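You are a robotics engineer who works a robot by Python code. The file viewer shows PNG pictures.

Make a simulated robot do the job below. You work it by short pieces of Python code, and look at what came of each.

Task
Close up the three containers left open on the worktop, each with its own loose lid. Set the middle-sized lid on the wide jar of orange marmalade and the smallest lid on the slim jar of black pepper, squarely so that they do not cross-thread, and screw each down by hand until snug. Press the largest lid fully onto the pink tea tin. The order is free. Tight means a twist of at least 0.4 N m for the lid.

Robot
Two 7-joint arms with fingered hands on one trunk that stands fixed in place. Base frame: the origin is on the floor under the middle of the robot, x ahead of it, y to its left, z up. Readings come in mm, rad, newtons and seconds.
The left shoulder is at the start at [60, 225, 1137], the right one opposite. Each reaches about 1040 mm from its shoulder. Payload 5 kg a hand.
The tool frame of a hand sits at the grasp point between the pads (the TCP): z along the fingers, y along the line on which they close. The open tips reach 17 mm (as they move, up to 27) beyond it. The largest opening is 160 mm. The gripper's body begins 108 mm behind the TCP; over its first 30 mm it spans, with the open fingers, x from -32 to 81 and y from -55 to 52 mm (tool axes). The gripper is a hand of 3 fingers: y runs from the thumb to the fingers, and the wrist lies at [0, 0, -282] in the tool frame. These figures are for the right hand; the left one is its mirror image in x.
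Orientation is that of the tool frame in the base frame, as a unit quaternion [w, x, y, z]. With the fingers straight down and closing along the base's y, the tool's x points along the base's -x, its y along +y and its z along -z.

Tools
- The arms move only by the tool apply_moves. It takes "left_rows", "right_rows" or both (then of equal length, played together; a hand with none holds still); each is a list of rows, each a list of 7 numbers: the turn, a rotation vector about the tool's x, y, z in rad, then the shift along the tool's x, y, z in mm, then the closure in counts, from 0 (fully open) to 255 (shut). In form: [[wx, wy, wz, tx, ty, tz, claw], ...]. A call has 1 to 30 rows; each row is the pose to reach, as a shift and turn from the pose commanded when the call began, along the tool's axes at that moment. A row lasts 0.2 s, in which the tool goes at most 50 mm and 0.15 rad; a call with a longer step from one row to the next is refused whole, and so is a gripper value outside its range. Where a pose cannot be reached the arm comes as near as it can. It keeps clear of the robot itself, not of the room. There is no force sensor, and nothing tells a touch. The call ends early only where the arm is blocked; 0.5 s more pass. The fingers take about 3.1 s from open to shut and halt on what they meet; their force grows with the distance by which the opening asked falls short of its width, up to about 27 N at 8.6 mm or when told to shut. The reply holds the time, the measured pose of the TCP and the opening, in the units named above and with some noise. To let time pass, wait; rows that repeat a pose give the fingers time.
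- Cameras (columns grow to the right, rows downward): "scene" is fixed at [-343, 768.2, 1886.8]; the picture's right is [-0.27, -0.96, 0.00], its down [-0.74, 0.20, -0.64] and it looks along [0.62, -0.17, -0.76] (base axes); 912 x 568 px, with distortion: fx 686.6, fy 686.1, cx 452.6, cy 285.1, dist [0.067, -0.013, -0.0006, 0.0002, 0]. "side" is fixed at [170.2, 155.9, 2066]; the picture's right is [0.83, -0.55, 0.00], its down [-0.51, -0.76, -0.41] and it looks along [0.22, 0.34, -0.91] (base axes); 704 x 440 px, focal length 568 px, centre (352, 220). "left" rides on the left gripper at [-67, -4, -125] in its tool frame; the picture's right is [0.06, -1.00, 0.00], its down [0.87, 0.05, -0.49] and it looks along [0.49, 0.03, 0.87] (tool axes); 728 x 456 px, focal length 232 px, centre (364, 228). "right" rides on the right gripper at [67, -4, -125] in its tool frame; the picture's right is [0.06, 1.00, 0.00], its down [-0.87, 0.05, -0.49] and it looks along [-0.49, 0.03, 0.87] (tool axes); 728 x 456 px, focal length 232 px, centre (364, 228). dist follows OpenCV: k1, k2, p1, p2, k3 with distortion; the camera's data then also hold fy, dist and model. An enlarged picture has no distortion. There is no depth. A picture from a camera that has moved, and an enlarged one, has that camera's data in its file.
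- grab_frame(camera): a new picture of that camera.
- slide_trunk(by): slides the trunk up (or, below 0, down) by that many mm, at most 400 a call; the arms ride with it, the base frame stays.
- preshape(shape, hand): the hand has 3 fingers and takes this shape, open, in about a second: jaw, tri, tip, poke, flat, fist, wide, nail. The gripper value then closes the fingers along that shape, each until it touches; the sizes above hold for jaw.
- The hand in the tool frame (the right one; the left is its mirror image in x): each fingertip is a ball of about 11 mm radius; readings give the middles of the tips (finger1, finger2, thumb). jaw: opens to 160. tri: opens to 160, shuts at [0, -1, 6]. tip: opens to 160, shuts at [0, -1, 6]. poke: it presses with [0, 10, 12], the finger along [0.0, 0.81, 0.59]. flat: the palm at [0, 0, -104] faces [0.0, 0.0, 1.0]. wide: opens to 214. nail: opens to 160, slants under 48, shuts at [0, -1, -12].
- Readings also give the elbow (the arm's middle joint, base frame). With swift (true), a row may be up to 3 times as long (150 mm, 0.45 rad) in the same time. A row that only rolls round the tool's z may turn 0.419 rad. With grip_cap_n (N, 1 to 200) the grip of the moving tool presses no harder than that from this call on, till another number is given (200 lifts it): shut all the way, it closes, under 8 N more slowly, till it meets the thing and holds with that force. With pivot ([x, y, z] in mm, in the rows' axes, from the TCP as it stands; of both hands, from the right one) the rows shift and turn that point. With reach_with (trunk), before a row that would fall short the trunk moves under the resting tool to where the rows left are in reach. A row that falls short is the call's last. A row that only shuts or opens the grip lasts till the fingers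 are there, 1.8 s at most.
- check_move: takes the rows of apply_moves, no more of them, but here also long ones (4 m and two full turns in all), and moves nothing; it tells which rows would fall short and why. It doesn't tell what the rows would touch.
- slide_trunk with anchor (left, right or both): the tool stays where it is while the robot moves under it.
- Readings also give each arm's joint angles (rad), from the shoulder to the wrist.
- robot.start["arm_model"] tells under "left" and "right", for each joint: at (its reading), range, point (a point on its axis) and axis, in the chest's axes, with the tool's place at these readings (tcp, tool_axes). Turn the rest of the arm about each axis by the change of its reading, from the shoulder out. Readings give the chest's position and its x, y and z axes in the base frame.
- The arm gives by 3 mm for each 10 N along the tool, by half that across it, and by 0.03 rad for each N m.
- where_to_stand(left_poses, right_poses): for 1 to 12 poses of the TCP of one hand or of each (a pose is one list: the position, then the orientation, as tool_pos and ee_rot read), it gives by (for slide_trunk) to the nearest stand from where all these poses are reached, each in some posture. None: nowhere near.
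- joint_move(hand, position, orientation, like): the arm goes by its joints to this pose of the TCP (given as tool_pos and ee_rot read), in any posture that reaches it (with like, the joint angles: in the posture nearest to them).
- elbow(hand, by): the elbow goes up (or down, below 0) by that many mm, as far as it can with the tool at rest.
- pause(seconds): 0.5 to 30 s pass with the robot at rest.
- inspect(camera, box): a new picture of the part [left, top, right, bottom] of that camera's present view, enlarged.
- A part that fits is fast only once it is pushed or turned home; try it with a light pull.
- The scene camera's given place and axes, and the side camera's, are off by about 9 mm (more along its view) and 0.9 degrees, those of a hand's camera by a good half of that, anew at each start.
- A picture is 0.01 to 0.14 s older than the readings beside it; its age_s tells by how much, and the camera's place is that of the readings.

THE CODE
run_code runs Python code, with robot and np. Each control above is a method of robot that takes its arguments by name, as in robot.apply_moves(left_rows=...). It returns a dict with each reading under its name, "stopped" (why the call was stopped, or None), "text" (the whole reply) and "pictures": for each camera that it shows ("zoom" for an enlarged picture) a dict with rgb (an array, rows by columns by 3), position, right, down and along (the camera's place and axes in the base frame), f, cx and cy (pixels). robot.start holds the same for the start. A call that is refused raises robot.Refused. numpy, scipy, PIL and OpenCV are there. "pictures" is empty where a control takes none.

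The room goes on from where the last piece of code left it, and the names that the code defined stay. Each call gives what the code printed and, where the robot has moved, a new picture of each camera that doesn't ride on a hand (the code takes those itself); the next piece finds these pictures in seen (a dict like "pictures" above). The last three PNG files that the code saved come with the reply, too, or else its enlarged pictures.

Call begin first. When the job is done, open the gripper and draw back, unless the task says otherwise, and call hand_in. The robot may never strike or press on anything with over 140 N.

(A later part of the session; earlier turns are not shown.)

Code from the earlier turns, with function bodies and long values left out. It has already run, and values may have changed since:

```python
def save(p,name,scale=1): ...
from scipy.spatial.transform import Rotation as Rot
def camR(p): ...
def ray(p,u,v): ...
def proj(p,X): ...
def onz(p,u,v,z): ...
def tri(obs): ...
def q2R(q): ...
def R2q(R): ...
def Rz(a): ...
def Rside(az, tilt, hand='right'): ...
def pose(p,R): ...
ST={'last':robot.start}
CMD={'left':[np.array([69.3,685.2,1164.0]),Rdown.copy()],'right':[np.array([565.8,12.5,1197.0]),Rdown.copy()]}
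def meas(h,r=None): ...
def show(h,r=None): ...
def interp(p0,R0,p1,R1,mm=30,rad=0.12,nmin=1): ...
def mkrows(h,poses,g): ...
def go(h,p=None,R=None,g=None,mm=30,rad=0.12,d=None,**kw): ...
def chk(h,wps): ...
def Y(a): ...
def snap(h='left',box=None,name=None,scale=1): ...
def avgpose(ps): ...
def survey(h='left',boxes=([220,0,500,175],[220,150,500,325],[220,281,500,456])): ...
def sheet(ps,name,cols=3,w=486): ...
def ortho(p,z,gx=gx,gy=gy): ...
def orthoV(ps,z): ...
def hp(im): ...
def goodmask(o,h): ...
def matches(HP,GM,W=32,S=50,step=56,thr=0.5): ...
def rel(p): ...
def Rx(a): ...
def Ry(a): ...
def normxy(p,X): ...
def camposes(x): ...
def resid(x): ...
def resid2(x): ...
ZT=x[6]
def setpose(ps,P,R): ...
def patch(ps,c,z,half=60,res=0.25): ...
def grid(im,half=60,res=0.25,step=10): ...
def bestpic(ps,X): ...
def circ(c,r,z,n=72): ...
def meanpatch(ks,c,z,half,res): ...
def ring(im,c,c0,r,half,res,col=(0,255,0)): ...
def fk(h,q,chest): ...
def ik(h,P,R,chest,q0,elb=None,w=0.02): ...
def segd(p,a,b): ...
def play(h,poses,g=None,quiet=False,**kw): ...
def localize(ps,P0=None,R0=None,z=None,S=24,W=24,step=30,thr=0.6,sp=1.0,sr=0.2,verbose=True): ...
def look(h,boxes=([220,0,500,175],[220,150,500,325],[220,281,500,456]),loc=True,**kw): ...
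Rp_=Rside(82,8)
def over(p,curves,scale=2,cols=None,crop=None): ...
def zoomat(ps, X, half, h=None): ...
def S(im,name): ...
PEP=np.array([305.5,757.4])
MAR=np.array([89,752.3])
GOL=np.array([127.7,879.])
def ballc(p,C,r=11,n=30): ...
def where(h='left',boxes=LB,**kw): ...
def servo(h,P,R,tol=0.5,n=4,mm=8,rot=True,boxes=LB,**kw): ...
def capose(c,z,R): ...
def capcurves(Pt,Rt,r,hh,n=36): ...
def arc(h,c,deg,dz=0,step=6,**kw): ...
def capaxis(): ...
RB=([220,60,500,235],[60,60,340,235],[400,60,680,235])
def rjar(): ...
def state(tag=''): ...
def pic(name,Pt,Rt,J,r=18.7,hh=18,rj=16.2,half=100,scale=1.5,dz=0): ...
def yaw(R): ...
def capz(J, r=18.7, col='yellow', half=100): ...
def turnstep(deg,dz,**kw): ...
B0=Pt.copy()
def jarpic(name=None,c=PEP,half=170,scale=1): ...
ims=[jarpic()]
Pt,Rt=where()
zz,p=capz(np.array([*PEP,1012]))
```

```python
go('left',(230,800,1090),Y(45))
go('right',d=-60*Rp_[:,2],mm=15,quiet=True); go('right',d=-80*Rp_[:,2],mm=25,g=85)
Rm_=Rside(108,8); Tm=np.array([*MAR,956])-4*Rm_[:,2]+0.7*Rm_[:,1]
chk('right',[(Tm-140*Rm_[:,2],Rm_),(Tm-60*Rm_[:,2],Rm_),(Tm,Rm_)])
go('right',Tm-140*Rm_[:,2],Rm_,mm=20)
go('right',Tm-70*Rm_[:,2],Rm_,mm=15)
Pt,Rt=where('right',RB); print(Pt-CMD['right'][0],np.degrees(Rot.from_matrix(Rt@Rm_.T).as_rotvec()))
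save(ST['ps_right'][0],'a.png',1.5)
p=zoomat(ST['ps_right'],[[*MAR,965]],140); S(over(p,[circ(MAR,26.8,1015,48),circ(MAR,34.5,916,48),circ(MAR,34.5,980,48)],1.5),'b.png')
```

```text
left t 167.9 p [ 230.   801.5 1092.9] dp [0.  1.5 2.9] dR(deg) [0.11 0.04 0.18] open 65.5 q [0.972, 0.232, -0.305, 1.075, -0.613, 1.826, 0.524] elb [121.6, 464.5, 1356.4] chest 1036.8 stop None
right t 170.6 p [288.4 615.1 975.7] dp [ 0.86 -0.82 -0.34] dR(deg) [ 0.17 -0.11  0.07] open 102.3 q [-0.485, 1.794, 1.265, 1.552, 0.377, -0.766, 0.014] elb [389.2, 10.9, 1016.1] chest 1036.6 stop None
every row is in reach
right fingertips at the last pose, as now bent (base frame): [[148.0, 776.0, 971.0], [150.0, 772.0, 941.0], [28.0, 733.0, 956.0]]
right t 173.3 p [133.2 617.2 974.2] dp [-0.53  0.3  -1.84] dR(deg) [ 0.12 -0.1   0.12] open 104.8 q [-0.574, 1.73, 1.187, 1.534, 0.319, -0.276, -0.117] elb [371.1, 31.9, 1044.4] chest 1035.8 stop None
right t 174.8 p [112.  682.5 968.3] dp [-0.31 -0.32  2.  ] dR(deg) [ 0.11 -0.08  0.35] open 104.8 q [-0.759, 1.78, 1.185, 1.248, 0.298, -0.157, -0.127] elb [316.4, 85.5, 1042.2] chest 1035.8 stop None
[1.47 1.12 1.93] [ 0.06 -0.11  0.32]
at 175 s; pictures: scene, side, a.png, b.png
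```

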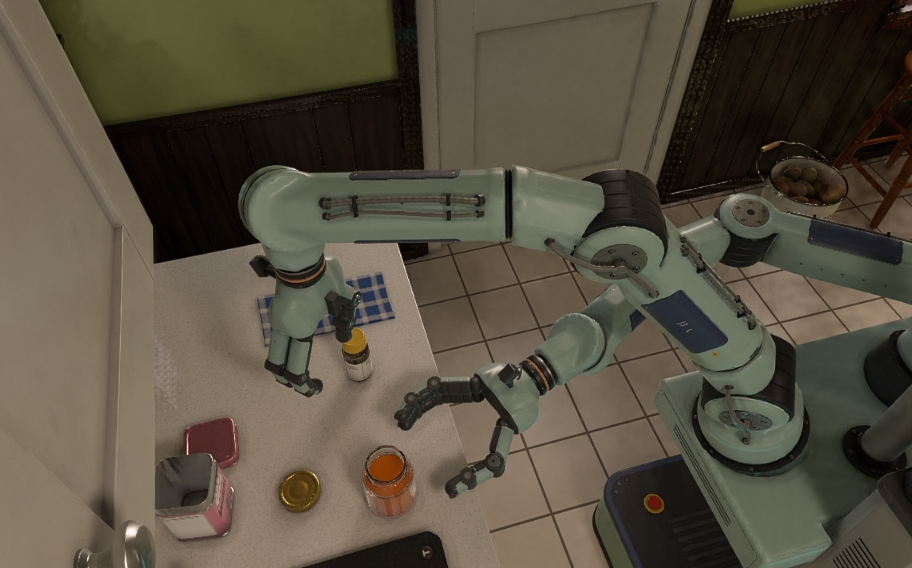

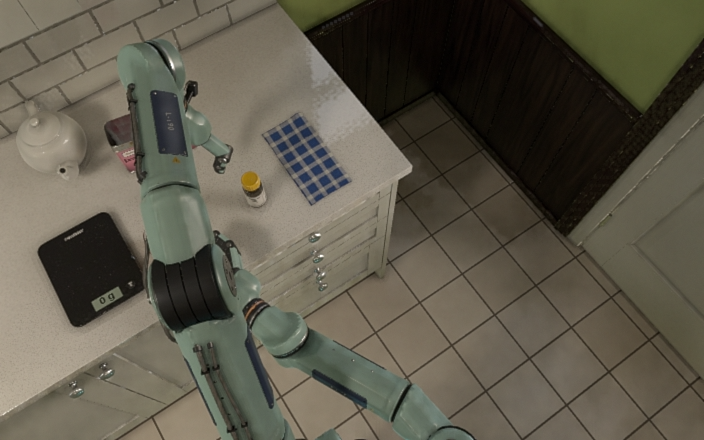

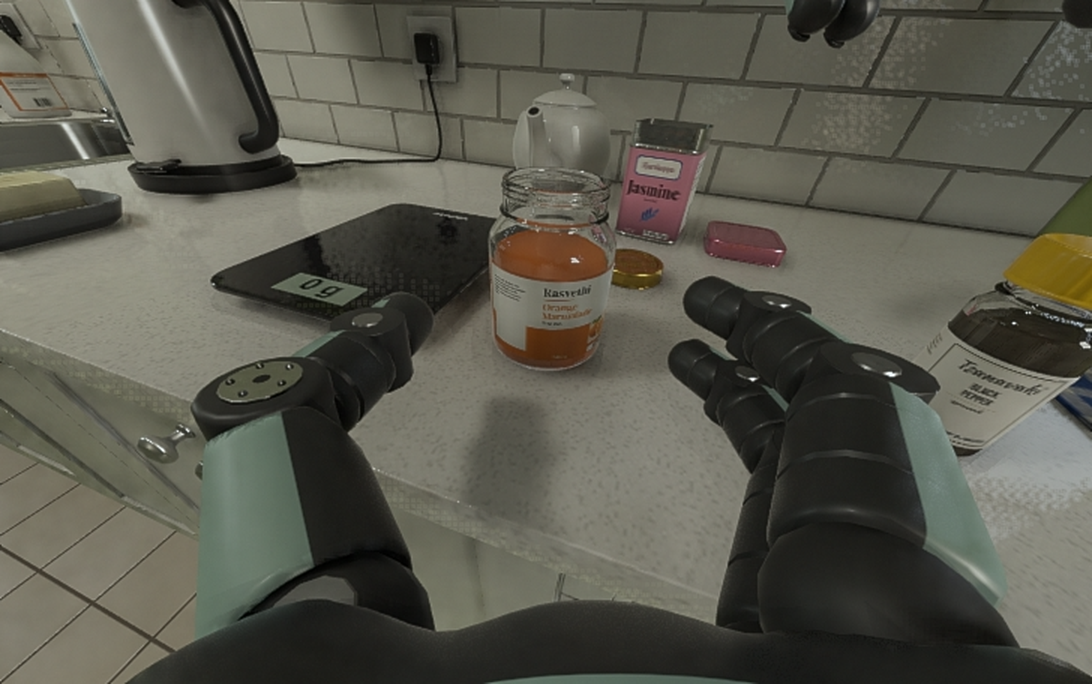

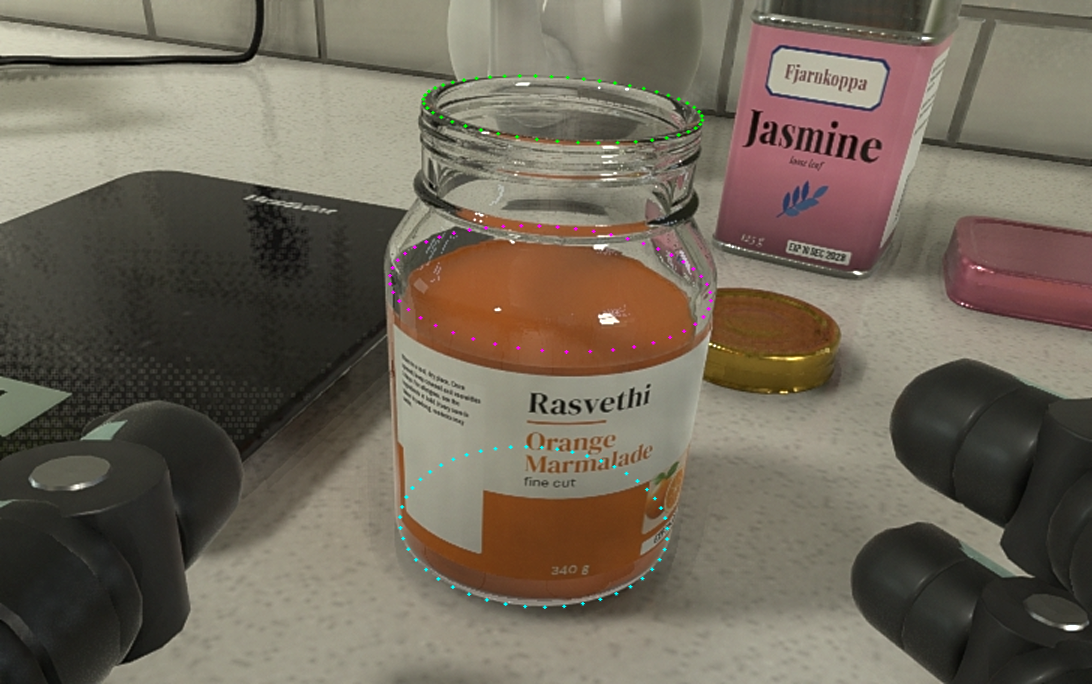

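```python
Tm=np.array([*MAR,957])-4*Rm_[:,2]-0.4*Rm_[:,1]
go('right',Tm-np.array([1.4,1.1,1.0]),mm=10)
r=go('right',g=122)
servo('right',Tm,Rm_,tol=0.9,n=2,rot=False,boxes=RB)
save(ST['ps_right'][0],'a.png',1.3)
r=play('right',[tuple(CMD['right'])]*2,255,grip_cap_n=4); print(r['right_fingertips'])
r=play('right',[tuple(CMD['right'])]*2,255,grip_cap_n=12,quiet=True)
r=play('right',[tuple(CMD['right'])]*2,255,grip_cap_n=200); print(r['right_fingertips'])
Pt,Rt=where('right',RB); print(Rt.T@(np.array([*MAR,957])-Pt))
p=zoomat(ST['ps_right'],[[*MAR,980]],150); S(over(p,[circ(MAR,26.8,1015,48),circ(MAR,34.5,916,48),circ(MAR,34.5,980,48)],2),'b.png')
```

```text
right t 176.7 p [ 88.3 747.2 957.3] dp [-0.14 -0.11  0.74] dR(deg) [ 0.17 -0.03  0.17] open 104.8 q [-0.986, 1.833, 1.169, 0.876, 0.283, 0.021, -0.134] elb [242.9, 137.1, 1038.5] chest 1035.8 stop None
right t 178.0 p [ 87.9 747.3 957.1] dp [-0.54 -0.01  0.54] dR(deg) [ 0.12 -0.1   0.12] open 81.0 q [-0.986, 1.833, 1.169, 0.878, 0.283, 0.019, -0.136] elb [242.9, 137.1, 1038.5] chest 1035.8 stop None
  servo err [-0.59  2.03 -0.96] [-0.08  0.1  -0.26]
  servo err [-0.04  0.38  0.42] [-0.08  0.12 -0.25]
right t 179.9 p [ 88.  748.8 956.5] dp [ 0.15 -0.54  0.9 ] dR(deg) [ 0.13 -0.11 -0.01] open 66.2 q [-0.993, 1.838, 1.171, 0.864, 0.281, 0.024, -0.138] elb [241.8, 139.2, 1040.3] chest 1035.8 stop None
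[[15.3, 44.0, 6.3], [-15.0, 43.8, 5.6], [0.0, -45.1, 4.9]]
right t 181.3 p [ 87.7 748.9 956.4] dp [-0.15 -0.44  0.8 ] dR(deg) [ 0.12 -0.1   0.12] open 63.1 q [-0.993, 1.838, 1.171, 0.864, 0.281, 0.024, -0.136] elb [238.5, 137.0, 1039.6] chest 1035.8 stop None
[[14.8, 42.8, 6.3], [-15.3, 43.7, 5.9], [-0.4, -42.7, 4.9]]
[0.44 0.6  4.08]
at 181 s; pictures: scene, side, a.png, b.png
```

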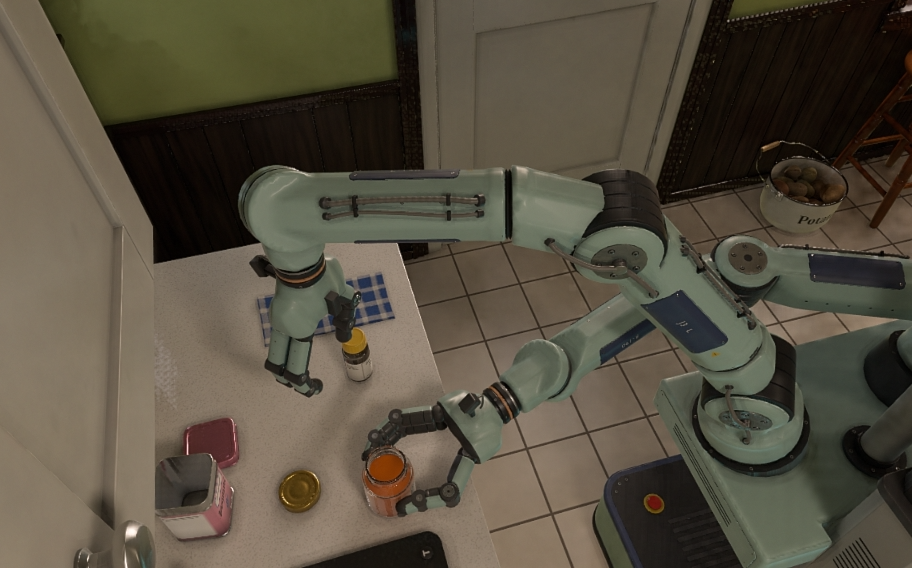

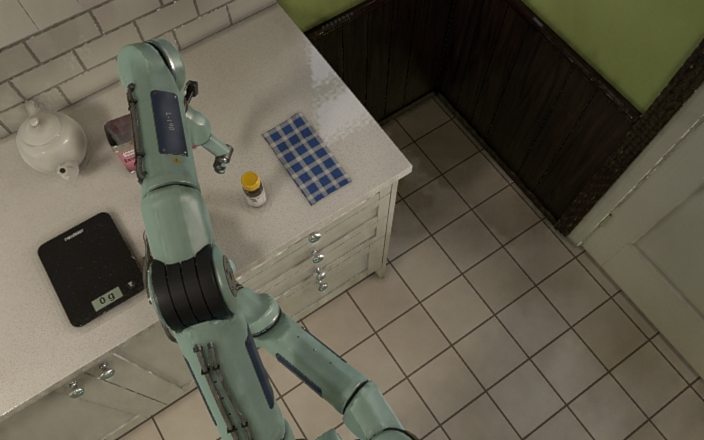

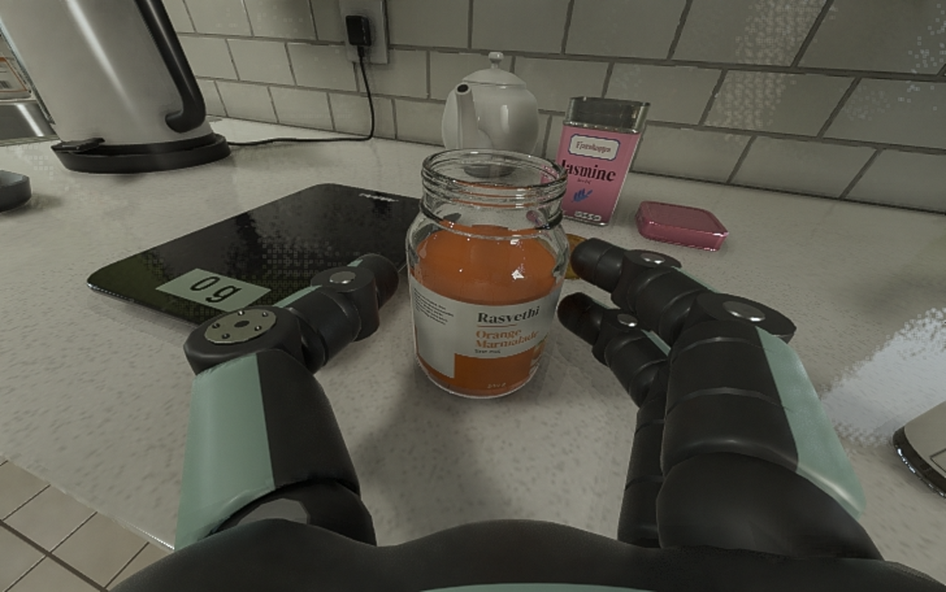

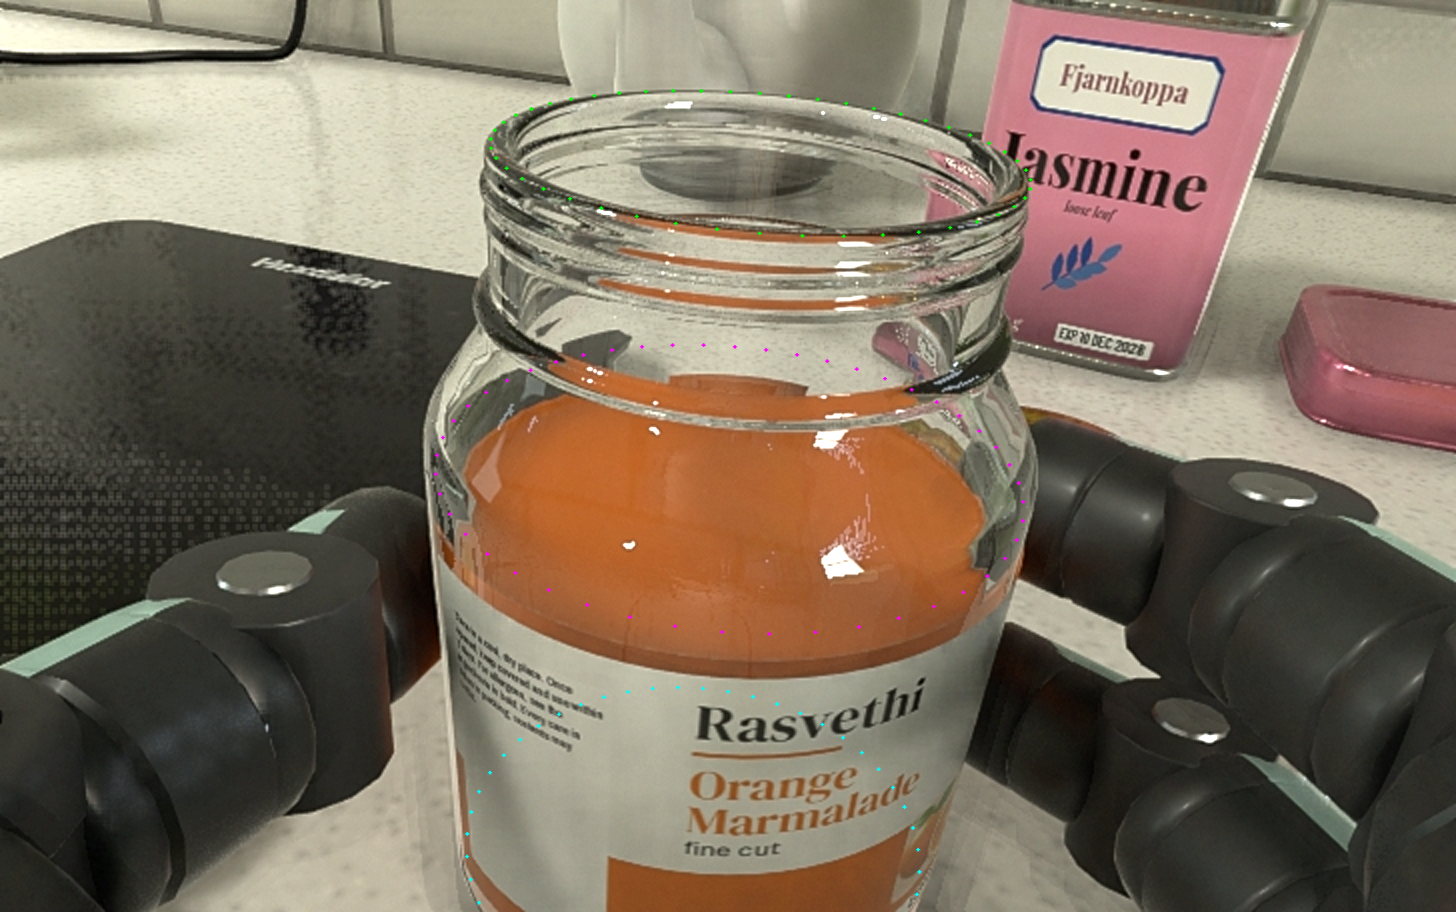

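```python
P,R=ST['ps_right'][0]['tool']; JART=R.T@(np.array([88.8,752.3,1015])-P); JARN=R.T@np.array([0,0,1.])
Rc=Y(-90); Tc=np.array([*GOL,931.9])-1.6*Rc[:,1]
go('left',(190,830,1075),Y(-20),g=115,rad=0.14)
go('left',(160,850,1050),Rc,rad=0.14)
go('left',Tc+[0,0,70],Rc,mm=15)
go('left',Tc+[0,0,22],Rc,mm=12)
r=go('left',g=135)
Pt,Rt=servo('left',Tc+[0,0,5],Rc,tol=1.0,n=3)
S(over(ST['ps_left'][1],[circ(GOL,29.2,926.8,48)],1.5),'a.png')
```

```text
left t 183.5 p [ 190.   831.6 1077.2] dp [0.  1.6 2.2] dR(deg) [-0.23  0.04 -0.15] open 87.2 q [1.175, 0.286, -0.183, 1.002, -0.607, 1.84, -0.707] elb [111.0, 485.8, 1338.9] chest 1035.8 stop None
left t 185.7 p [ 161.3  851.9 1051.9] dp [1.3 1.9 1.9] dR(deg) [-0.16 -0.32 -0.24] open 87.2 q [1.333, 0.323, -0.056, 0.997, -0.6, 1.787, -1.948] elb [94.8, 501.3, 1326.5] chest 1035.8 stop None
left t 187.0 p [ 126.1  879.8 1001.8] dp [-0.   0.8 -0.1] dR(deg) [-0.16 -0.16 -0.16] open 87.2 q [1.41, 0.408, -0.065, 0.97, -0.525, 1.702, -1.984] elb [90.2, 526.0, 1300.7] chest 1035.8 stop None
left t 188.2 p [125.7 879.4 953.4] dp [-0.4  0.4 -0.5] dR(deg) [-0.16 -0.16 -0.16] open 87.2 q [1.415, 0.422, -0.061, 1.082, -0.459, 1.538, -1.918] elb [86.0, 531.4, 1295.2] chest 1035.8 stop None
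left t 189.3 p [125.8 879.3 953.7] dp [-0.3  0.3 -0.2] dR(deg) [-0.08 -0.08 -0.16] open 74.3 q [1.415, 0.422, -0.061, 1.082, -0.459, 1.538, -1.916] elb [86.3, 530.3, 1298.5] chest 1035.8 stop None
  servo err [ -0.62   1.38 -19.32] [0.12 0.16 0.02]
  servo err [-0.51 -0.77 -0.71] [ 0.16  0.12 -0.01]
at 190 s; pictures: scene, side, a.png
```

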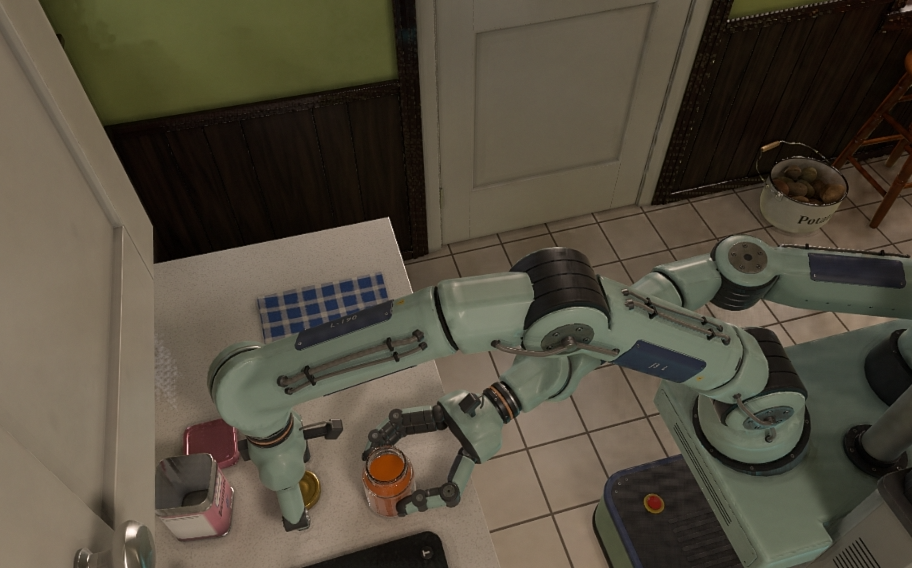

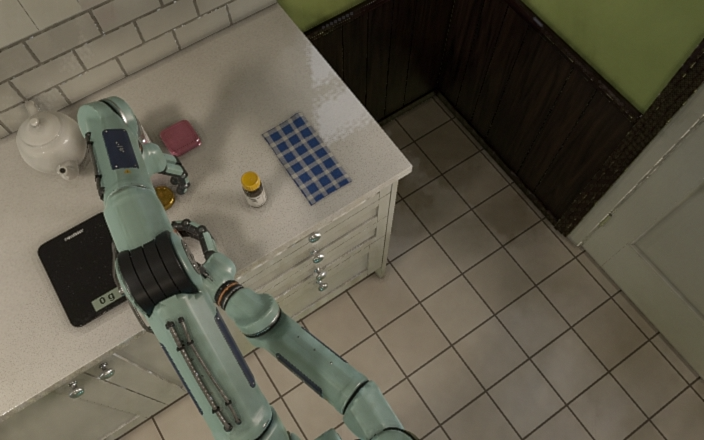

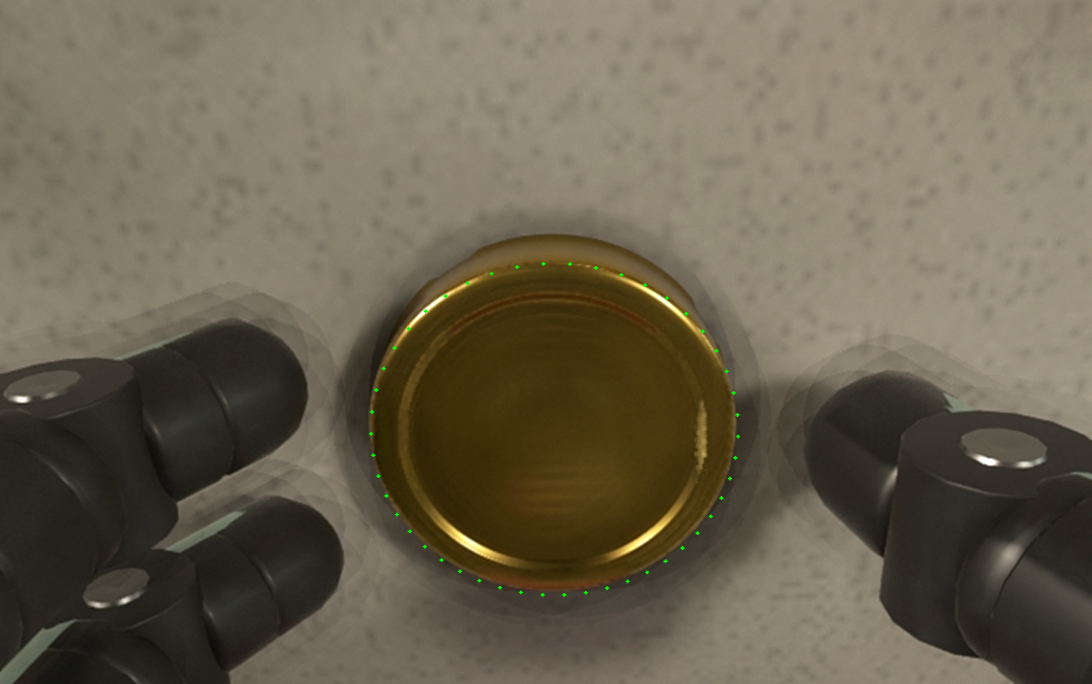

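```python
GOL=np.array([127.8,878.8]); Tc=np.array([*GOL,931.7])-1.6*Rc[:,1]
Pt,Rt=servo('left',Tc,Rc,tol=0.6,n=4,mm=2,rot=False); show('left')
r=play('left',[tuple(CMD['left'])]*2,255,grip_cap_n=5); print(r['left_fingertips'])
r=play('left',[tuple(CMD['left'])]*2,255,grip_cap_n=12); print(r['left_fingertips'])
P,R=where(); print(P); G0=ST['ps_left'][1]; S(over(G0,[circ(GOL,29.2,926.8,48),circ(GOL,29.2,ZT,48)],1.5),'a.png')
CAPT=R.T@(np.array([*GOL,ZT])-P); print(CAPT)
go('left',d=(0,0,12),mm=4)
Pt,Rt=where(); S(over(ST['ps_left'][1],capcurves(Pt,Rt,29.2,13,48)[::-1],1.5),'b.png')
```

```text
servo err [-0.41 -0.97 -5.93] [ 0.16  0.11 -0.01]
  servo err [-0.2   0.67  0.52] [ 0.14  0.18 -0.01]
  servo err [ 0.45 -1.15 -1.33] [0.08 0.16 0.02]
  servo err [0.12 0.96 0.53] [0.16 0.16 0.01]
  servo err [-0.83  0.33 -0.54] [0.15 0.14 0.  ]
left t 193.2 p [126.8 879.8 929.6] dp [ 1.36 -0.08  1.23] dR(deg) [-0.16 -0.16 -0.16] open 75.2 q [1.445, 0.442, -0.016, 1.122, -0.454, 1.463, -1.874] elb [86.2, 535.9, 1292.5] chest 1037.9 stop None
left t 194.7 p [126.9 879.6 929.8] dp [ 1.46 -0.28  1.43] dR(deg) [-0.08 -0.08 -0.16] open 53.4 q [1.445, 0.44, -0.016, 1.122, -0.454, 1.461, -1.873] elb [86.2, 535.9, 1292.5] chest 1037.9 stop None
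[[-15.0, 36.8, 6.5], [15.1, 38.4, 5.6], [-0.6, -38.5, 4.5]]
left t 195.2 p [127.  879.6 929.7] dp [ 1.56 -0.28  1.33] dR(deg) [-0.08 -0.08 -0.16] open 53.1 q [1.445, 0.44, -0.016, 1.122, -0.454, 1.461, -1.873] elb [86.2, 535.9, 1292.5] chest 1037.9 stop None
[[-15.0, 36.8, 6.5], [15.3, 36.3, 5.6], [-0.3, -37.5, 5.2]]
[127.23 878.23 932.42]
[ 0.62  0.52 18.62]
left t 196.2 p [127.  881.  940.1] dp [ 1.56  1.12 -0.27] dR(deg) [-0.08 -0.08 -0.16] open 53.1 q [1.442, 0.435, -0.017, 1.103, -0.464, 1.494, -1.887] elb [84.2, 535.1, 1295.5] chest 1037.9 stop None
at 196 s; pictures: scene, side, a.png, b.png
```

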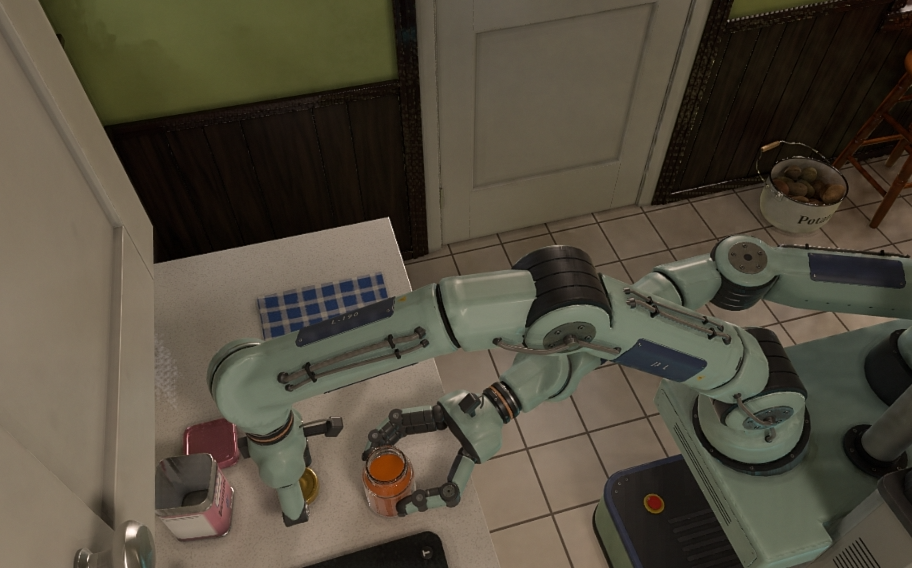

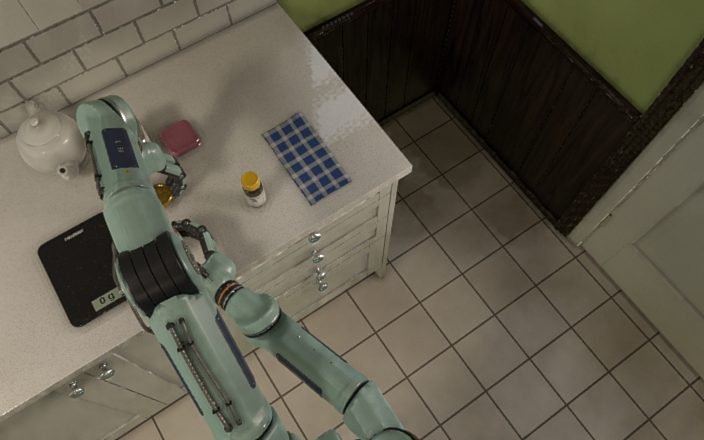

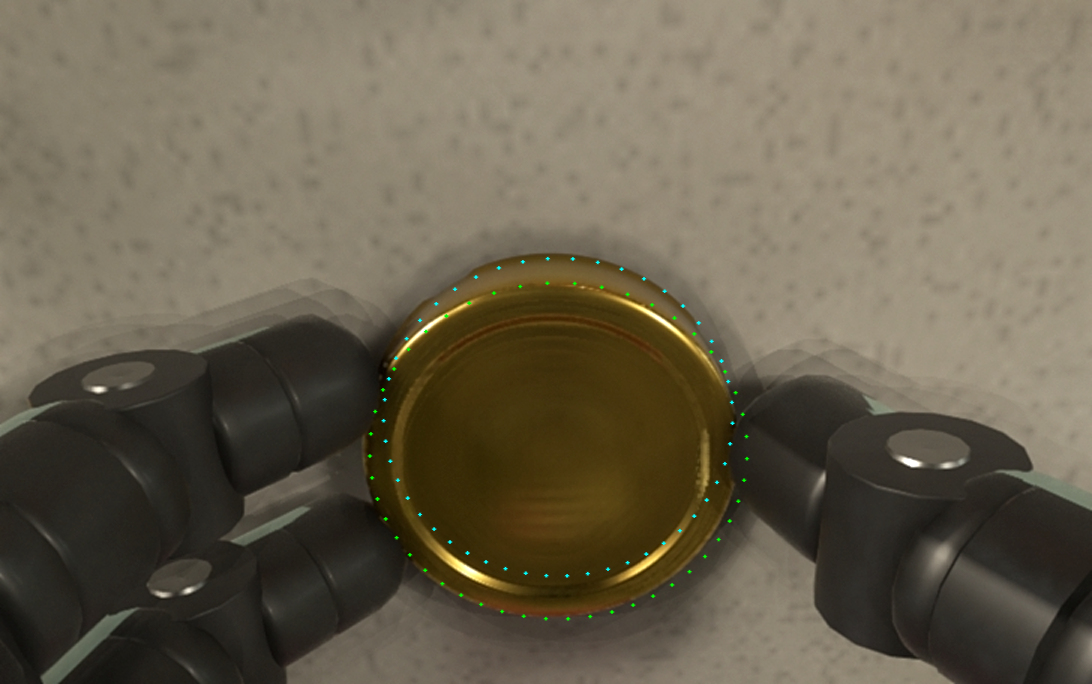

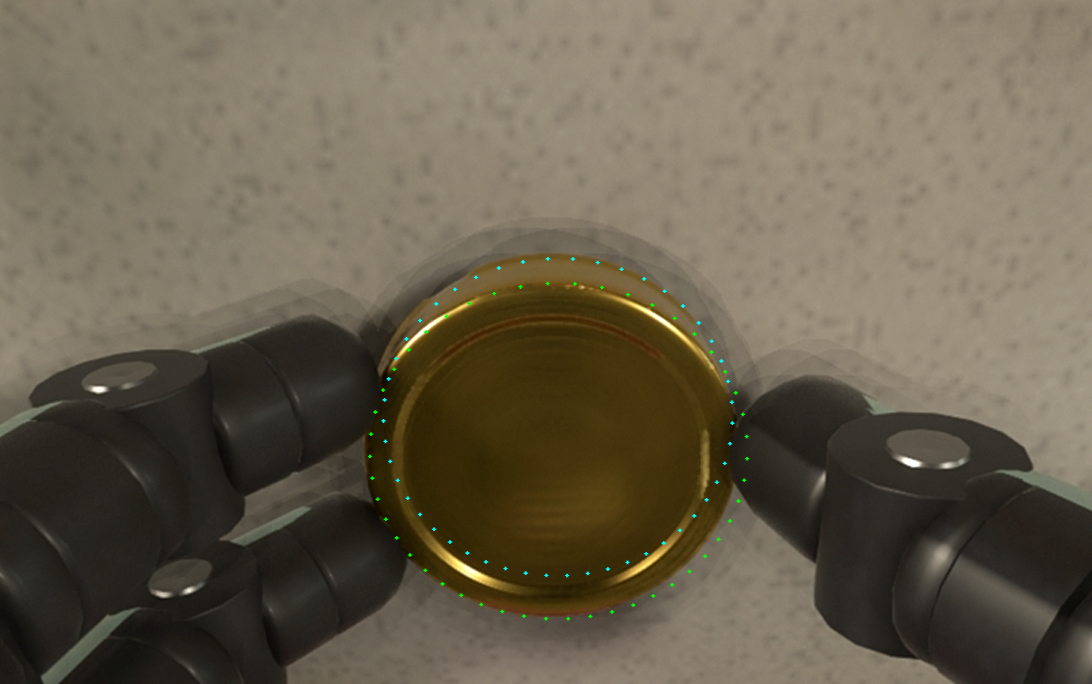

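```python
CAPT=np.array([0.4,1.4,18.6])
go('left',(127,865,1000),mm=12,quiet=True); go('left',(120,830,1058),mm=12)
go('left',(100,780,1058),Y(10),mm=12,rad=0.12,quiet=True)
go('left',capose(MAR,1036,Y(108)),Y(108),mm=12,rad=0.12)
e,Pt,Rt,J=state()
go('left',d=(-e[0],-e[1],-e[2]+7),mm=4,quiet=True); e,Pt,Rt,J=state()
GK=dict(r=29.2,hh=13,rj=26.8)
pic('a.png',Pt,Rt,J,half=130,scale=2,**GK)
S(over(ST['ps_left'][1],capcurves(Pt,Rt,29.2,13,48)[::-1]+[circ(J,26.8,J[2],48)],1.5),'b.png'); show('right')
```

```text
left t 199.5 p [ 120.4  831.8 1059.8] dp [0.4 1.8 1.8] dR(deg) [ 0. -0. -0.] open 0.1 q [1.414, 0.237, -0.042, 1.122, -0.555, 1.723, -1.983] elb [80.7, 480.1, 1351.8] chest 1037.9 stop None
left t 206.4 p [  90.6  753.2 1055.2] dp [0.39 0.09 0.6 ] dR(deg) [-0.09  0.07  0.14] open 0.1 q [1.175, 0.017, -0.325, 1.489, -0.469, 1.532, 1.513] elb [65.4, 403.8, 1398.5] chest 1037.9 stop None
 jar [  88.96  752.01 1015.  ] cap-jar [ 2.15  0.74 22.51] cam-cmd [2.11 0.45 1.51] read-cmd [0.39 0.09 0.6 ] tilt [-0.06  0.07  0.15] open 0.1
 jar [  88.95  752.05 1015.02] cap-jar [-0.1  -0.6   6.66] cam-cmd [ 2.   -0.11  1.19] read-cmd [ 0.34 -0.07  0.91] tilt [-0.11  0.08 -0.07] open 0.1
right t 207.7 p [ 87.8 748.6 956.5] dp [-0.05 -0.74  0.9 ] dR(deg) [ 0.17 -0.03  0.17] open 63.1 q [-0.991, 1.843, 1.175, 0.864, 0.278, 0.024, -0.141] elb [239.5, 139.8, 1041.2] chest 1037.9 stop None
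at 208 s; pictures: scene, side, a.png, b.png
```

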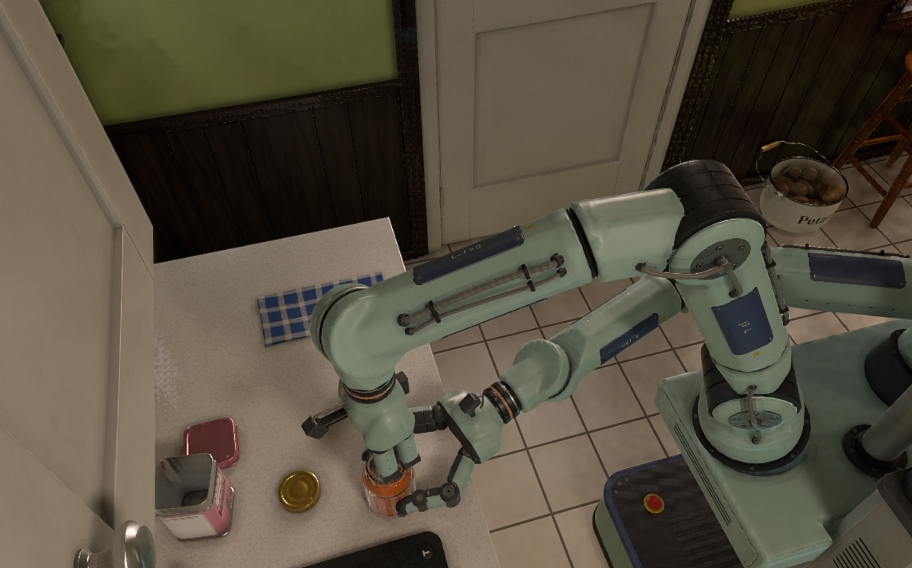

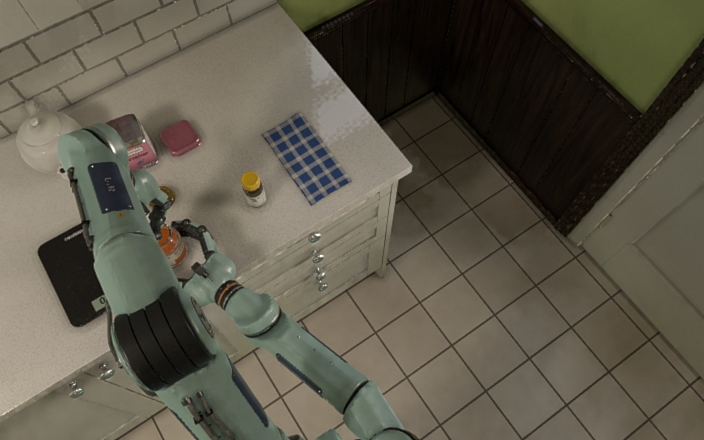

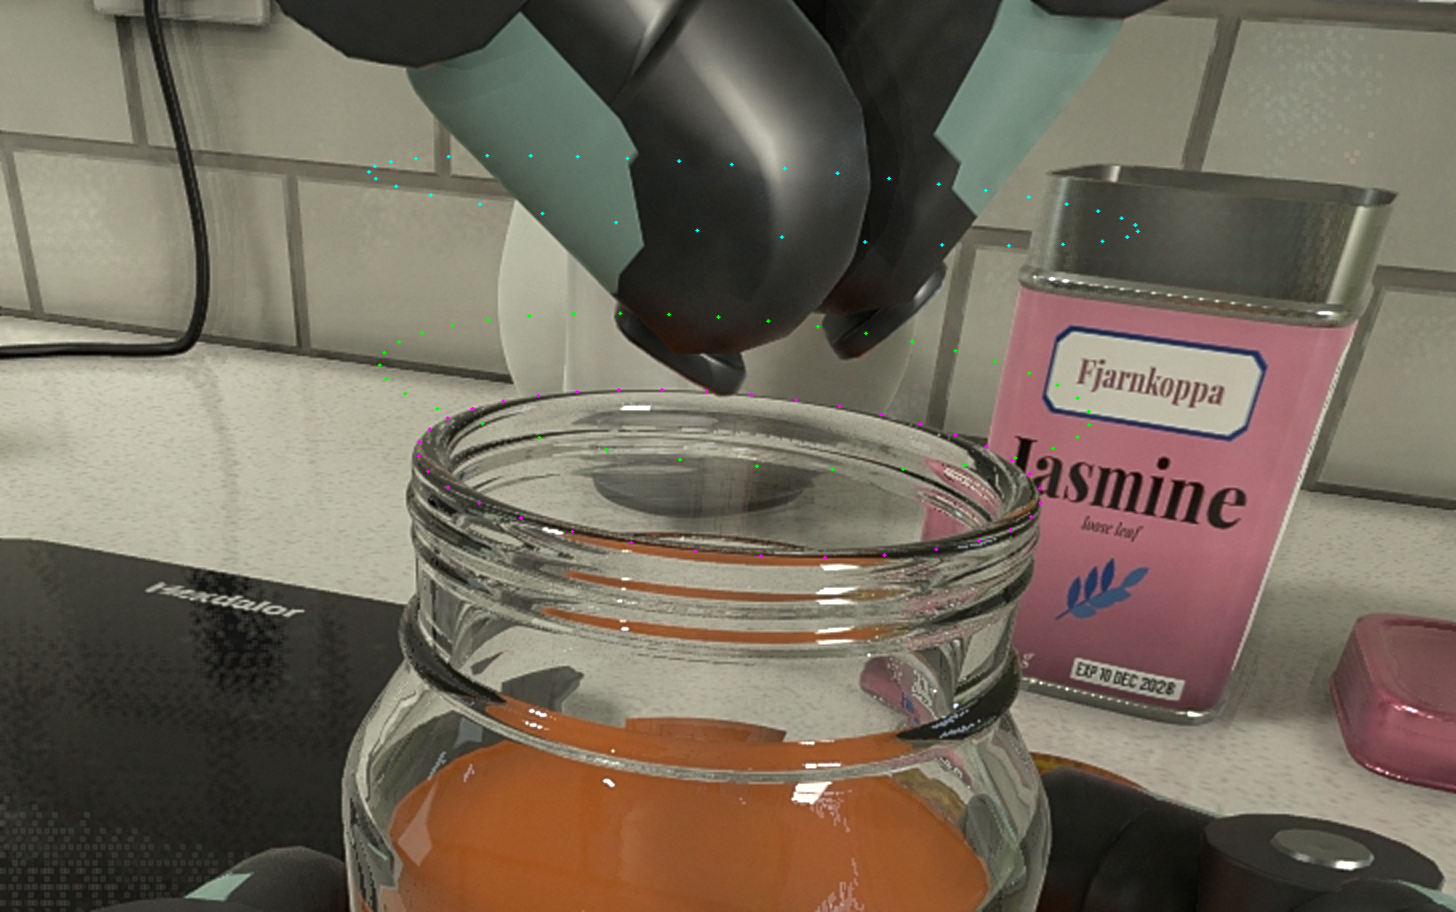

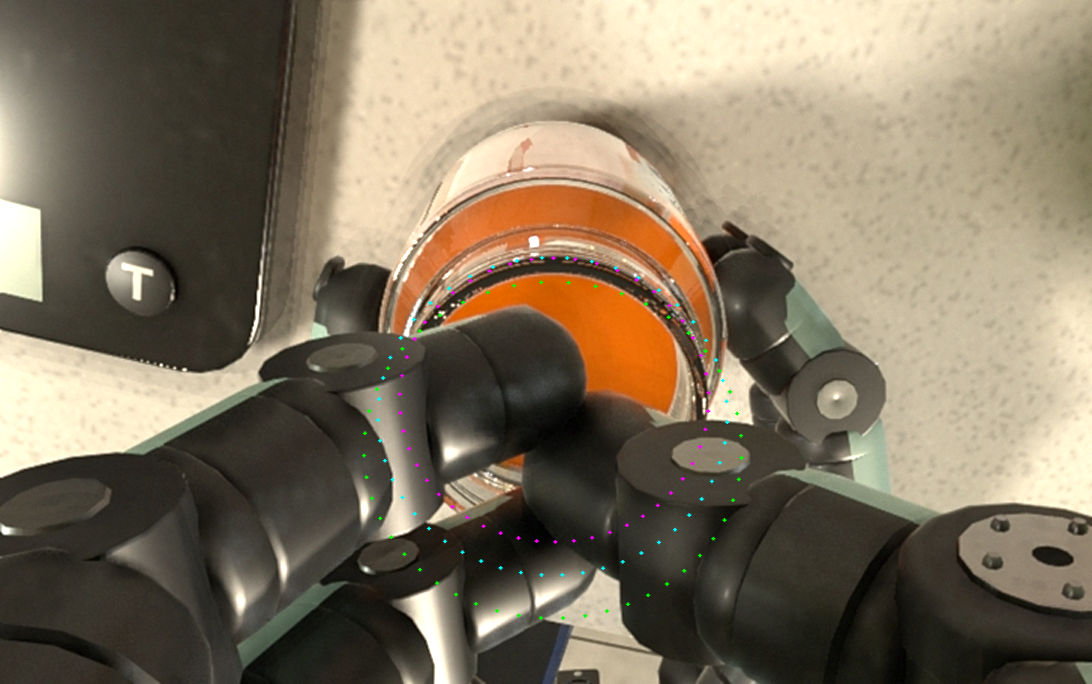

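```python
go('left',(100,780,1062),g=115,mm=15,quiet=True)
go('left',(115,815,1058),Y(10),rad=0.14,quiet=True)
go('left',(125,840,1050),Rc,rad=0.14,quiet=True)
go('left',(126,879,1000),Rc,mm=15,quiet=True); go('left',(126,879,955),Rc,mm=15)
r=go('left',g=130)
Pt,Rt=where(); print(Pt)
p=zoomat(ST['ps_left'],[[*GOL,926]],90)
S(grid(patch([p],GOL,926.8,40,1/12),40,1/12),'a.png')
print(ST['last']['left_fingertips'])
p=snap('scene',[230,430,380,540],name='b.png')
```

```text
left t 217.3 p [126.3 878.2 956.2] dp [ 0.3 -0.8  1.2] dR(deg) [-0.24 -0.08 -0.  ] open 86.9 q [1.504, 0.422, 0.089, 1.086, -0.538, 1.539, -1.874] elb [74.4, 532.2, 1300.1] chest 1037.4 stop None
left t 218.2 p [126.4 878.3 956.4] dp [ 0.4 -0.7  1.4] dR(deg) [-0.24 -0.08 -0.  ] open 76.7 q [1.504, 0.422, 0.089, 1.086, -0.536, 1.538, -1.874] elb [74.4, 532.2, 1300.1] chest 1037.4 stop None
[127.67 876.5  957.91]
[[-15.2, 49.4, 5.9], [14.3, 49.3, 7.9], [-0.4, -49.4, 4.1]]
at 218 s; pictures: scene, side, a.png, b.png
```

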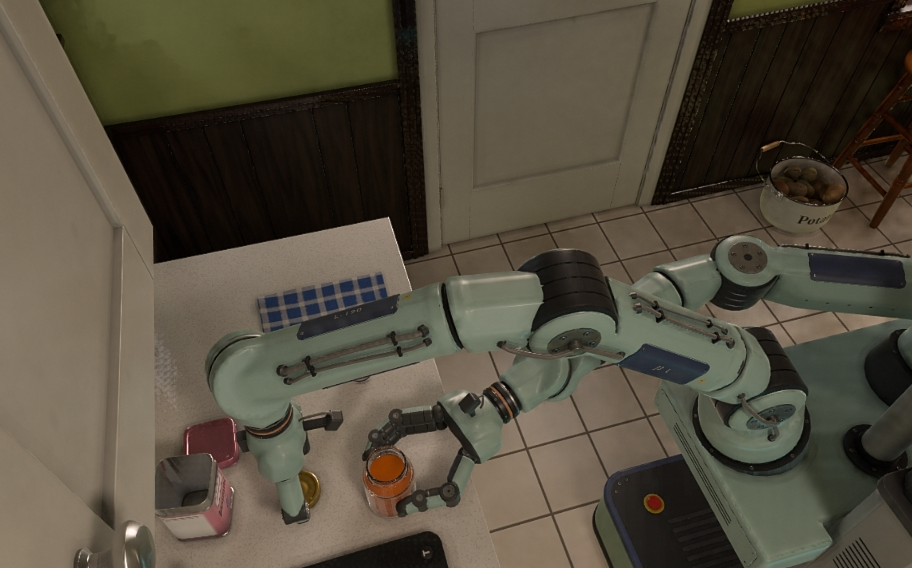

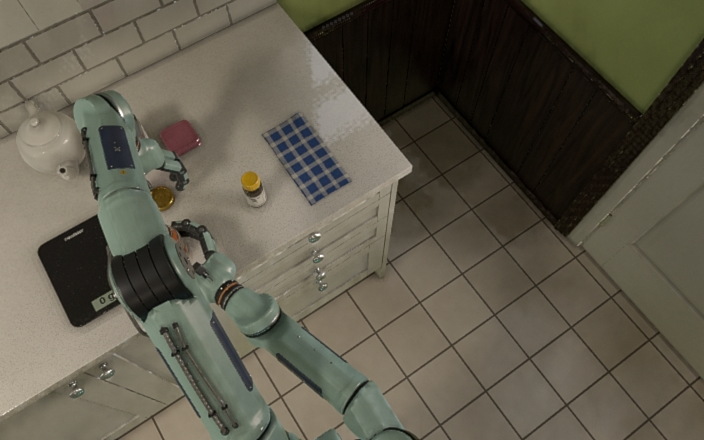

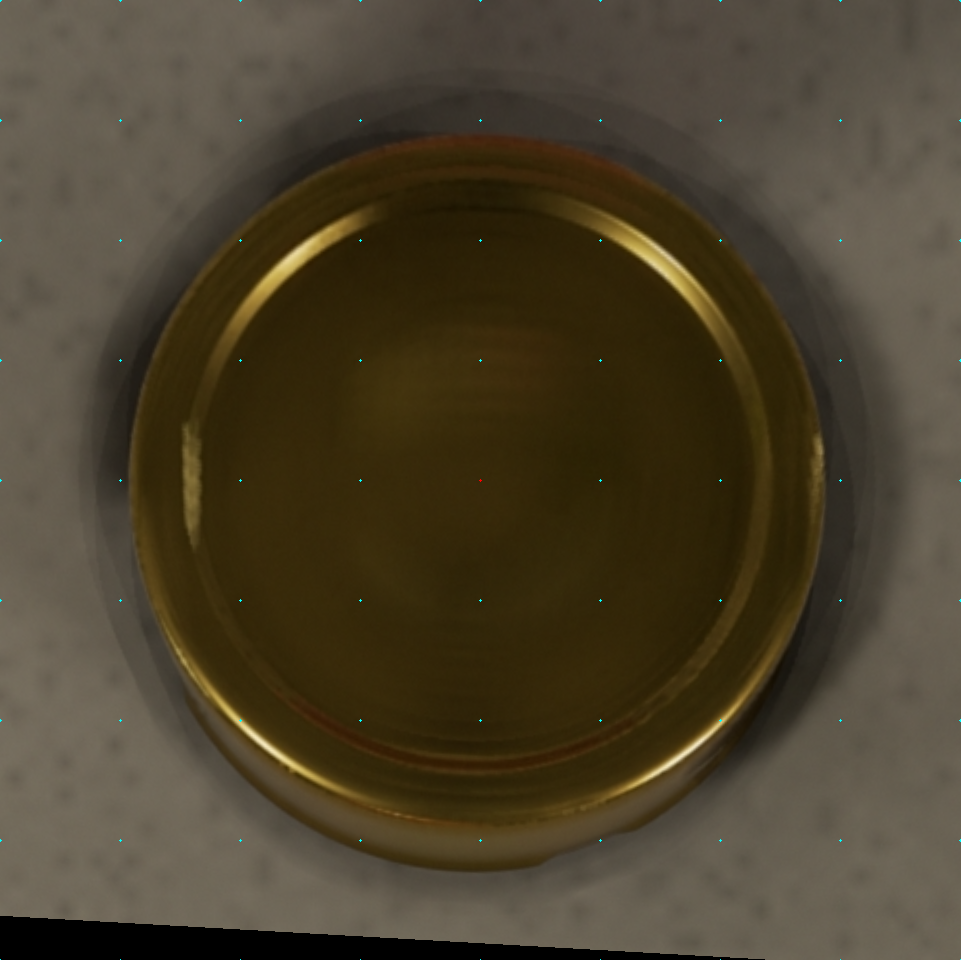

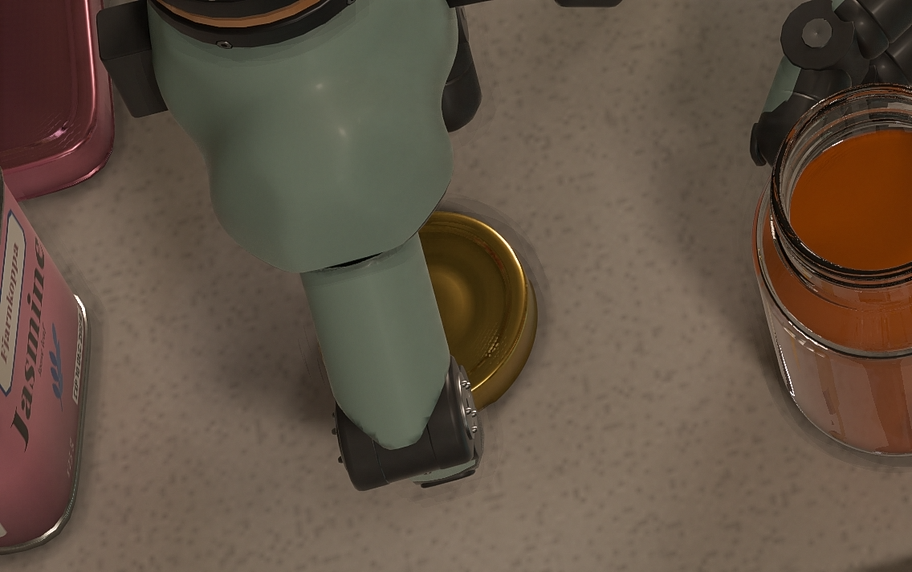

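```python
GOL=np.array([127.55,878.7])
Tc=np.array([*GOL,931.2])-1.4*Rc[:,1]
go('left',g=140,quiet=True)
Pt,Rt=servo('left',Tc+[0,0,4],Rc,tol=1.0,n=2,rot=False)
OFF=Pt-CMD['left'][0]
for th in (0,-1,-2):
    R_=Ry(th)@Rc
    go('left',Tc+[0,0,3]-OFF,R_,quiet=True)
    go('left',Tc+[0,0,-2.2]-OFF,R_,mm=1.5,quiet=True)
    Pt,Rt=where(); tips=np.array(ST['last']['left_fingertips'])
    print(th,'tool',Pt,'dev',Pt-CMD['left'][0]-OFF,'tilt',np.degrees(Rot.from_matrix(Rt@Rc.T).as_rotvec()),'tips',tips.tolist(),'nominal centre heights',[round((Pt+Rt@np.array(t))[2]-ZT,2) for t in ([-15,46,6.3],[15,46,6.3],[0,-47,4.7])])
go('left',Tc+[0,0,3]-OFF,Rc)
```

```text
servo err [ -1.51   2.19 -22.68] [0.26 0.12 0.13]
  servo err [-0.04 -1.68 -1.54] [0.32 0.13 0.11]
  servo err [ 0.61 -0.2   0.86] [0.24 0.11 0.12]
0 tool [127.16 877.77 930.71] dev [ 1.01 -0.93  1.71] tilt [-0.04 -0.34 -0.19] tips [[-14.7, 47.4, 5.4], [14.8, 46.1, 6.3], [-0.4, -47.7, 4.2]] nominal centre heights [np.float64(10.9), np.float64(10.88), np.float64(11.94)]
-1 tool [125.91 878.64 930.68] dev [-0.24 -0.06  1.68] tilt [-0.03 -0.7  -0.21] tips [[-15.0, 46.2, 5.8], [15.2, 45.6, 5.7], [-0.2, -48.1, 4.3]] nominal centre heights [np.float64(11.15), np.float64(11.14), np.float64(11.61)]
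-2 tool [126.43 878.49 931.81] dev [ 0.28 -0.21  2.81] tilt [ 0.09 -1.7   0.32] tips [[-15.0, 46.2, 5.8], [15.2, 45.6, 5.7], [-0.3, -47.5, 4.8]] nominal centre heights [np.float64(13.06), np.float64(13.1), np.float64(11.93)]
left t 226.8 p [125.2 879.1 931.1] dp [ 0.14 -0.21  0.46] dR(deg) [-0.16  0.   -0.16] open 72.6 q [1.504, 0.44, 0.084, 1.122, -0.51, 1.464, -1.845] elb [77.0, 537.1, 1294.4] chest 1037.3 stop None
at 227 s; pictures: scene, side, 699_zoom.png, 703_zoom.png, 704_zoom.png
```

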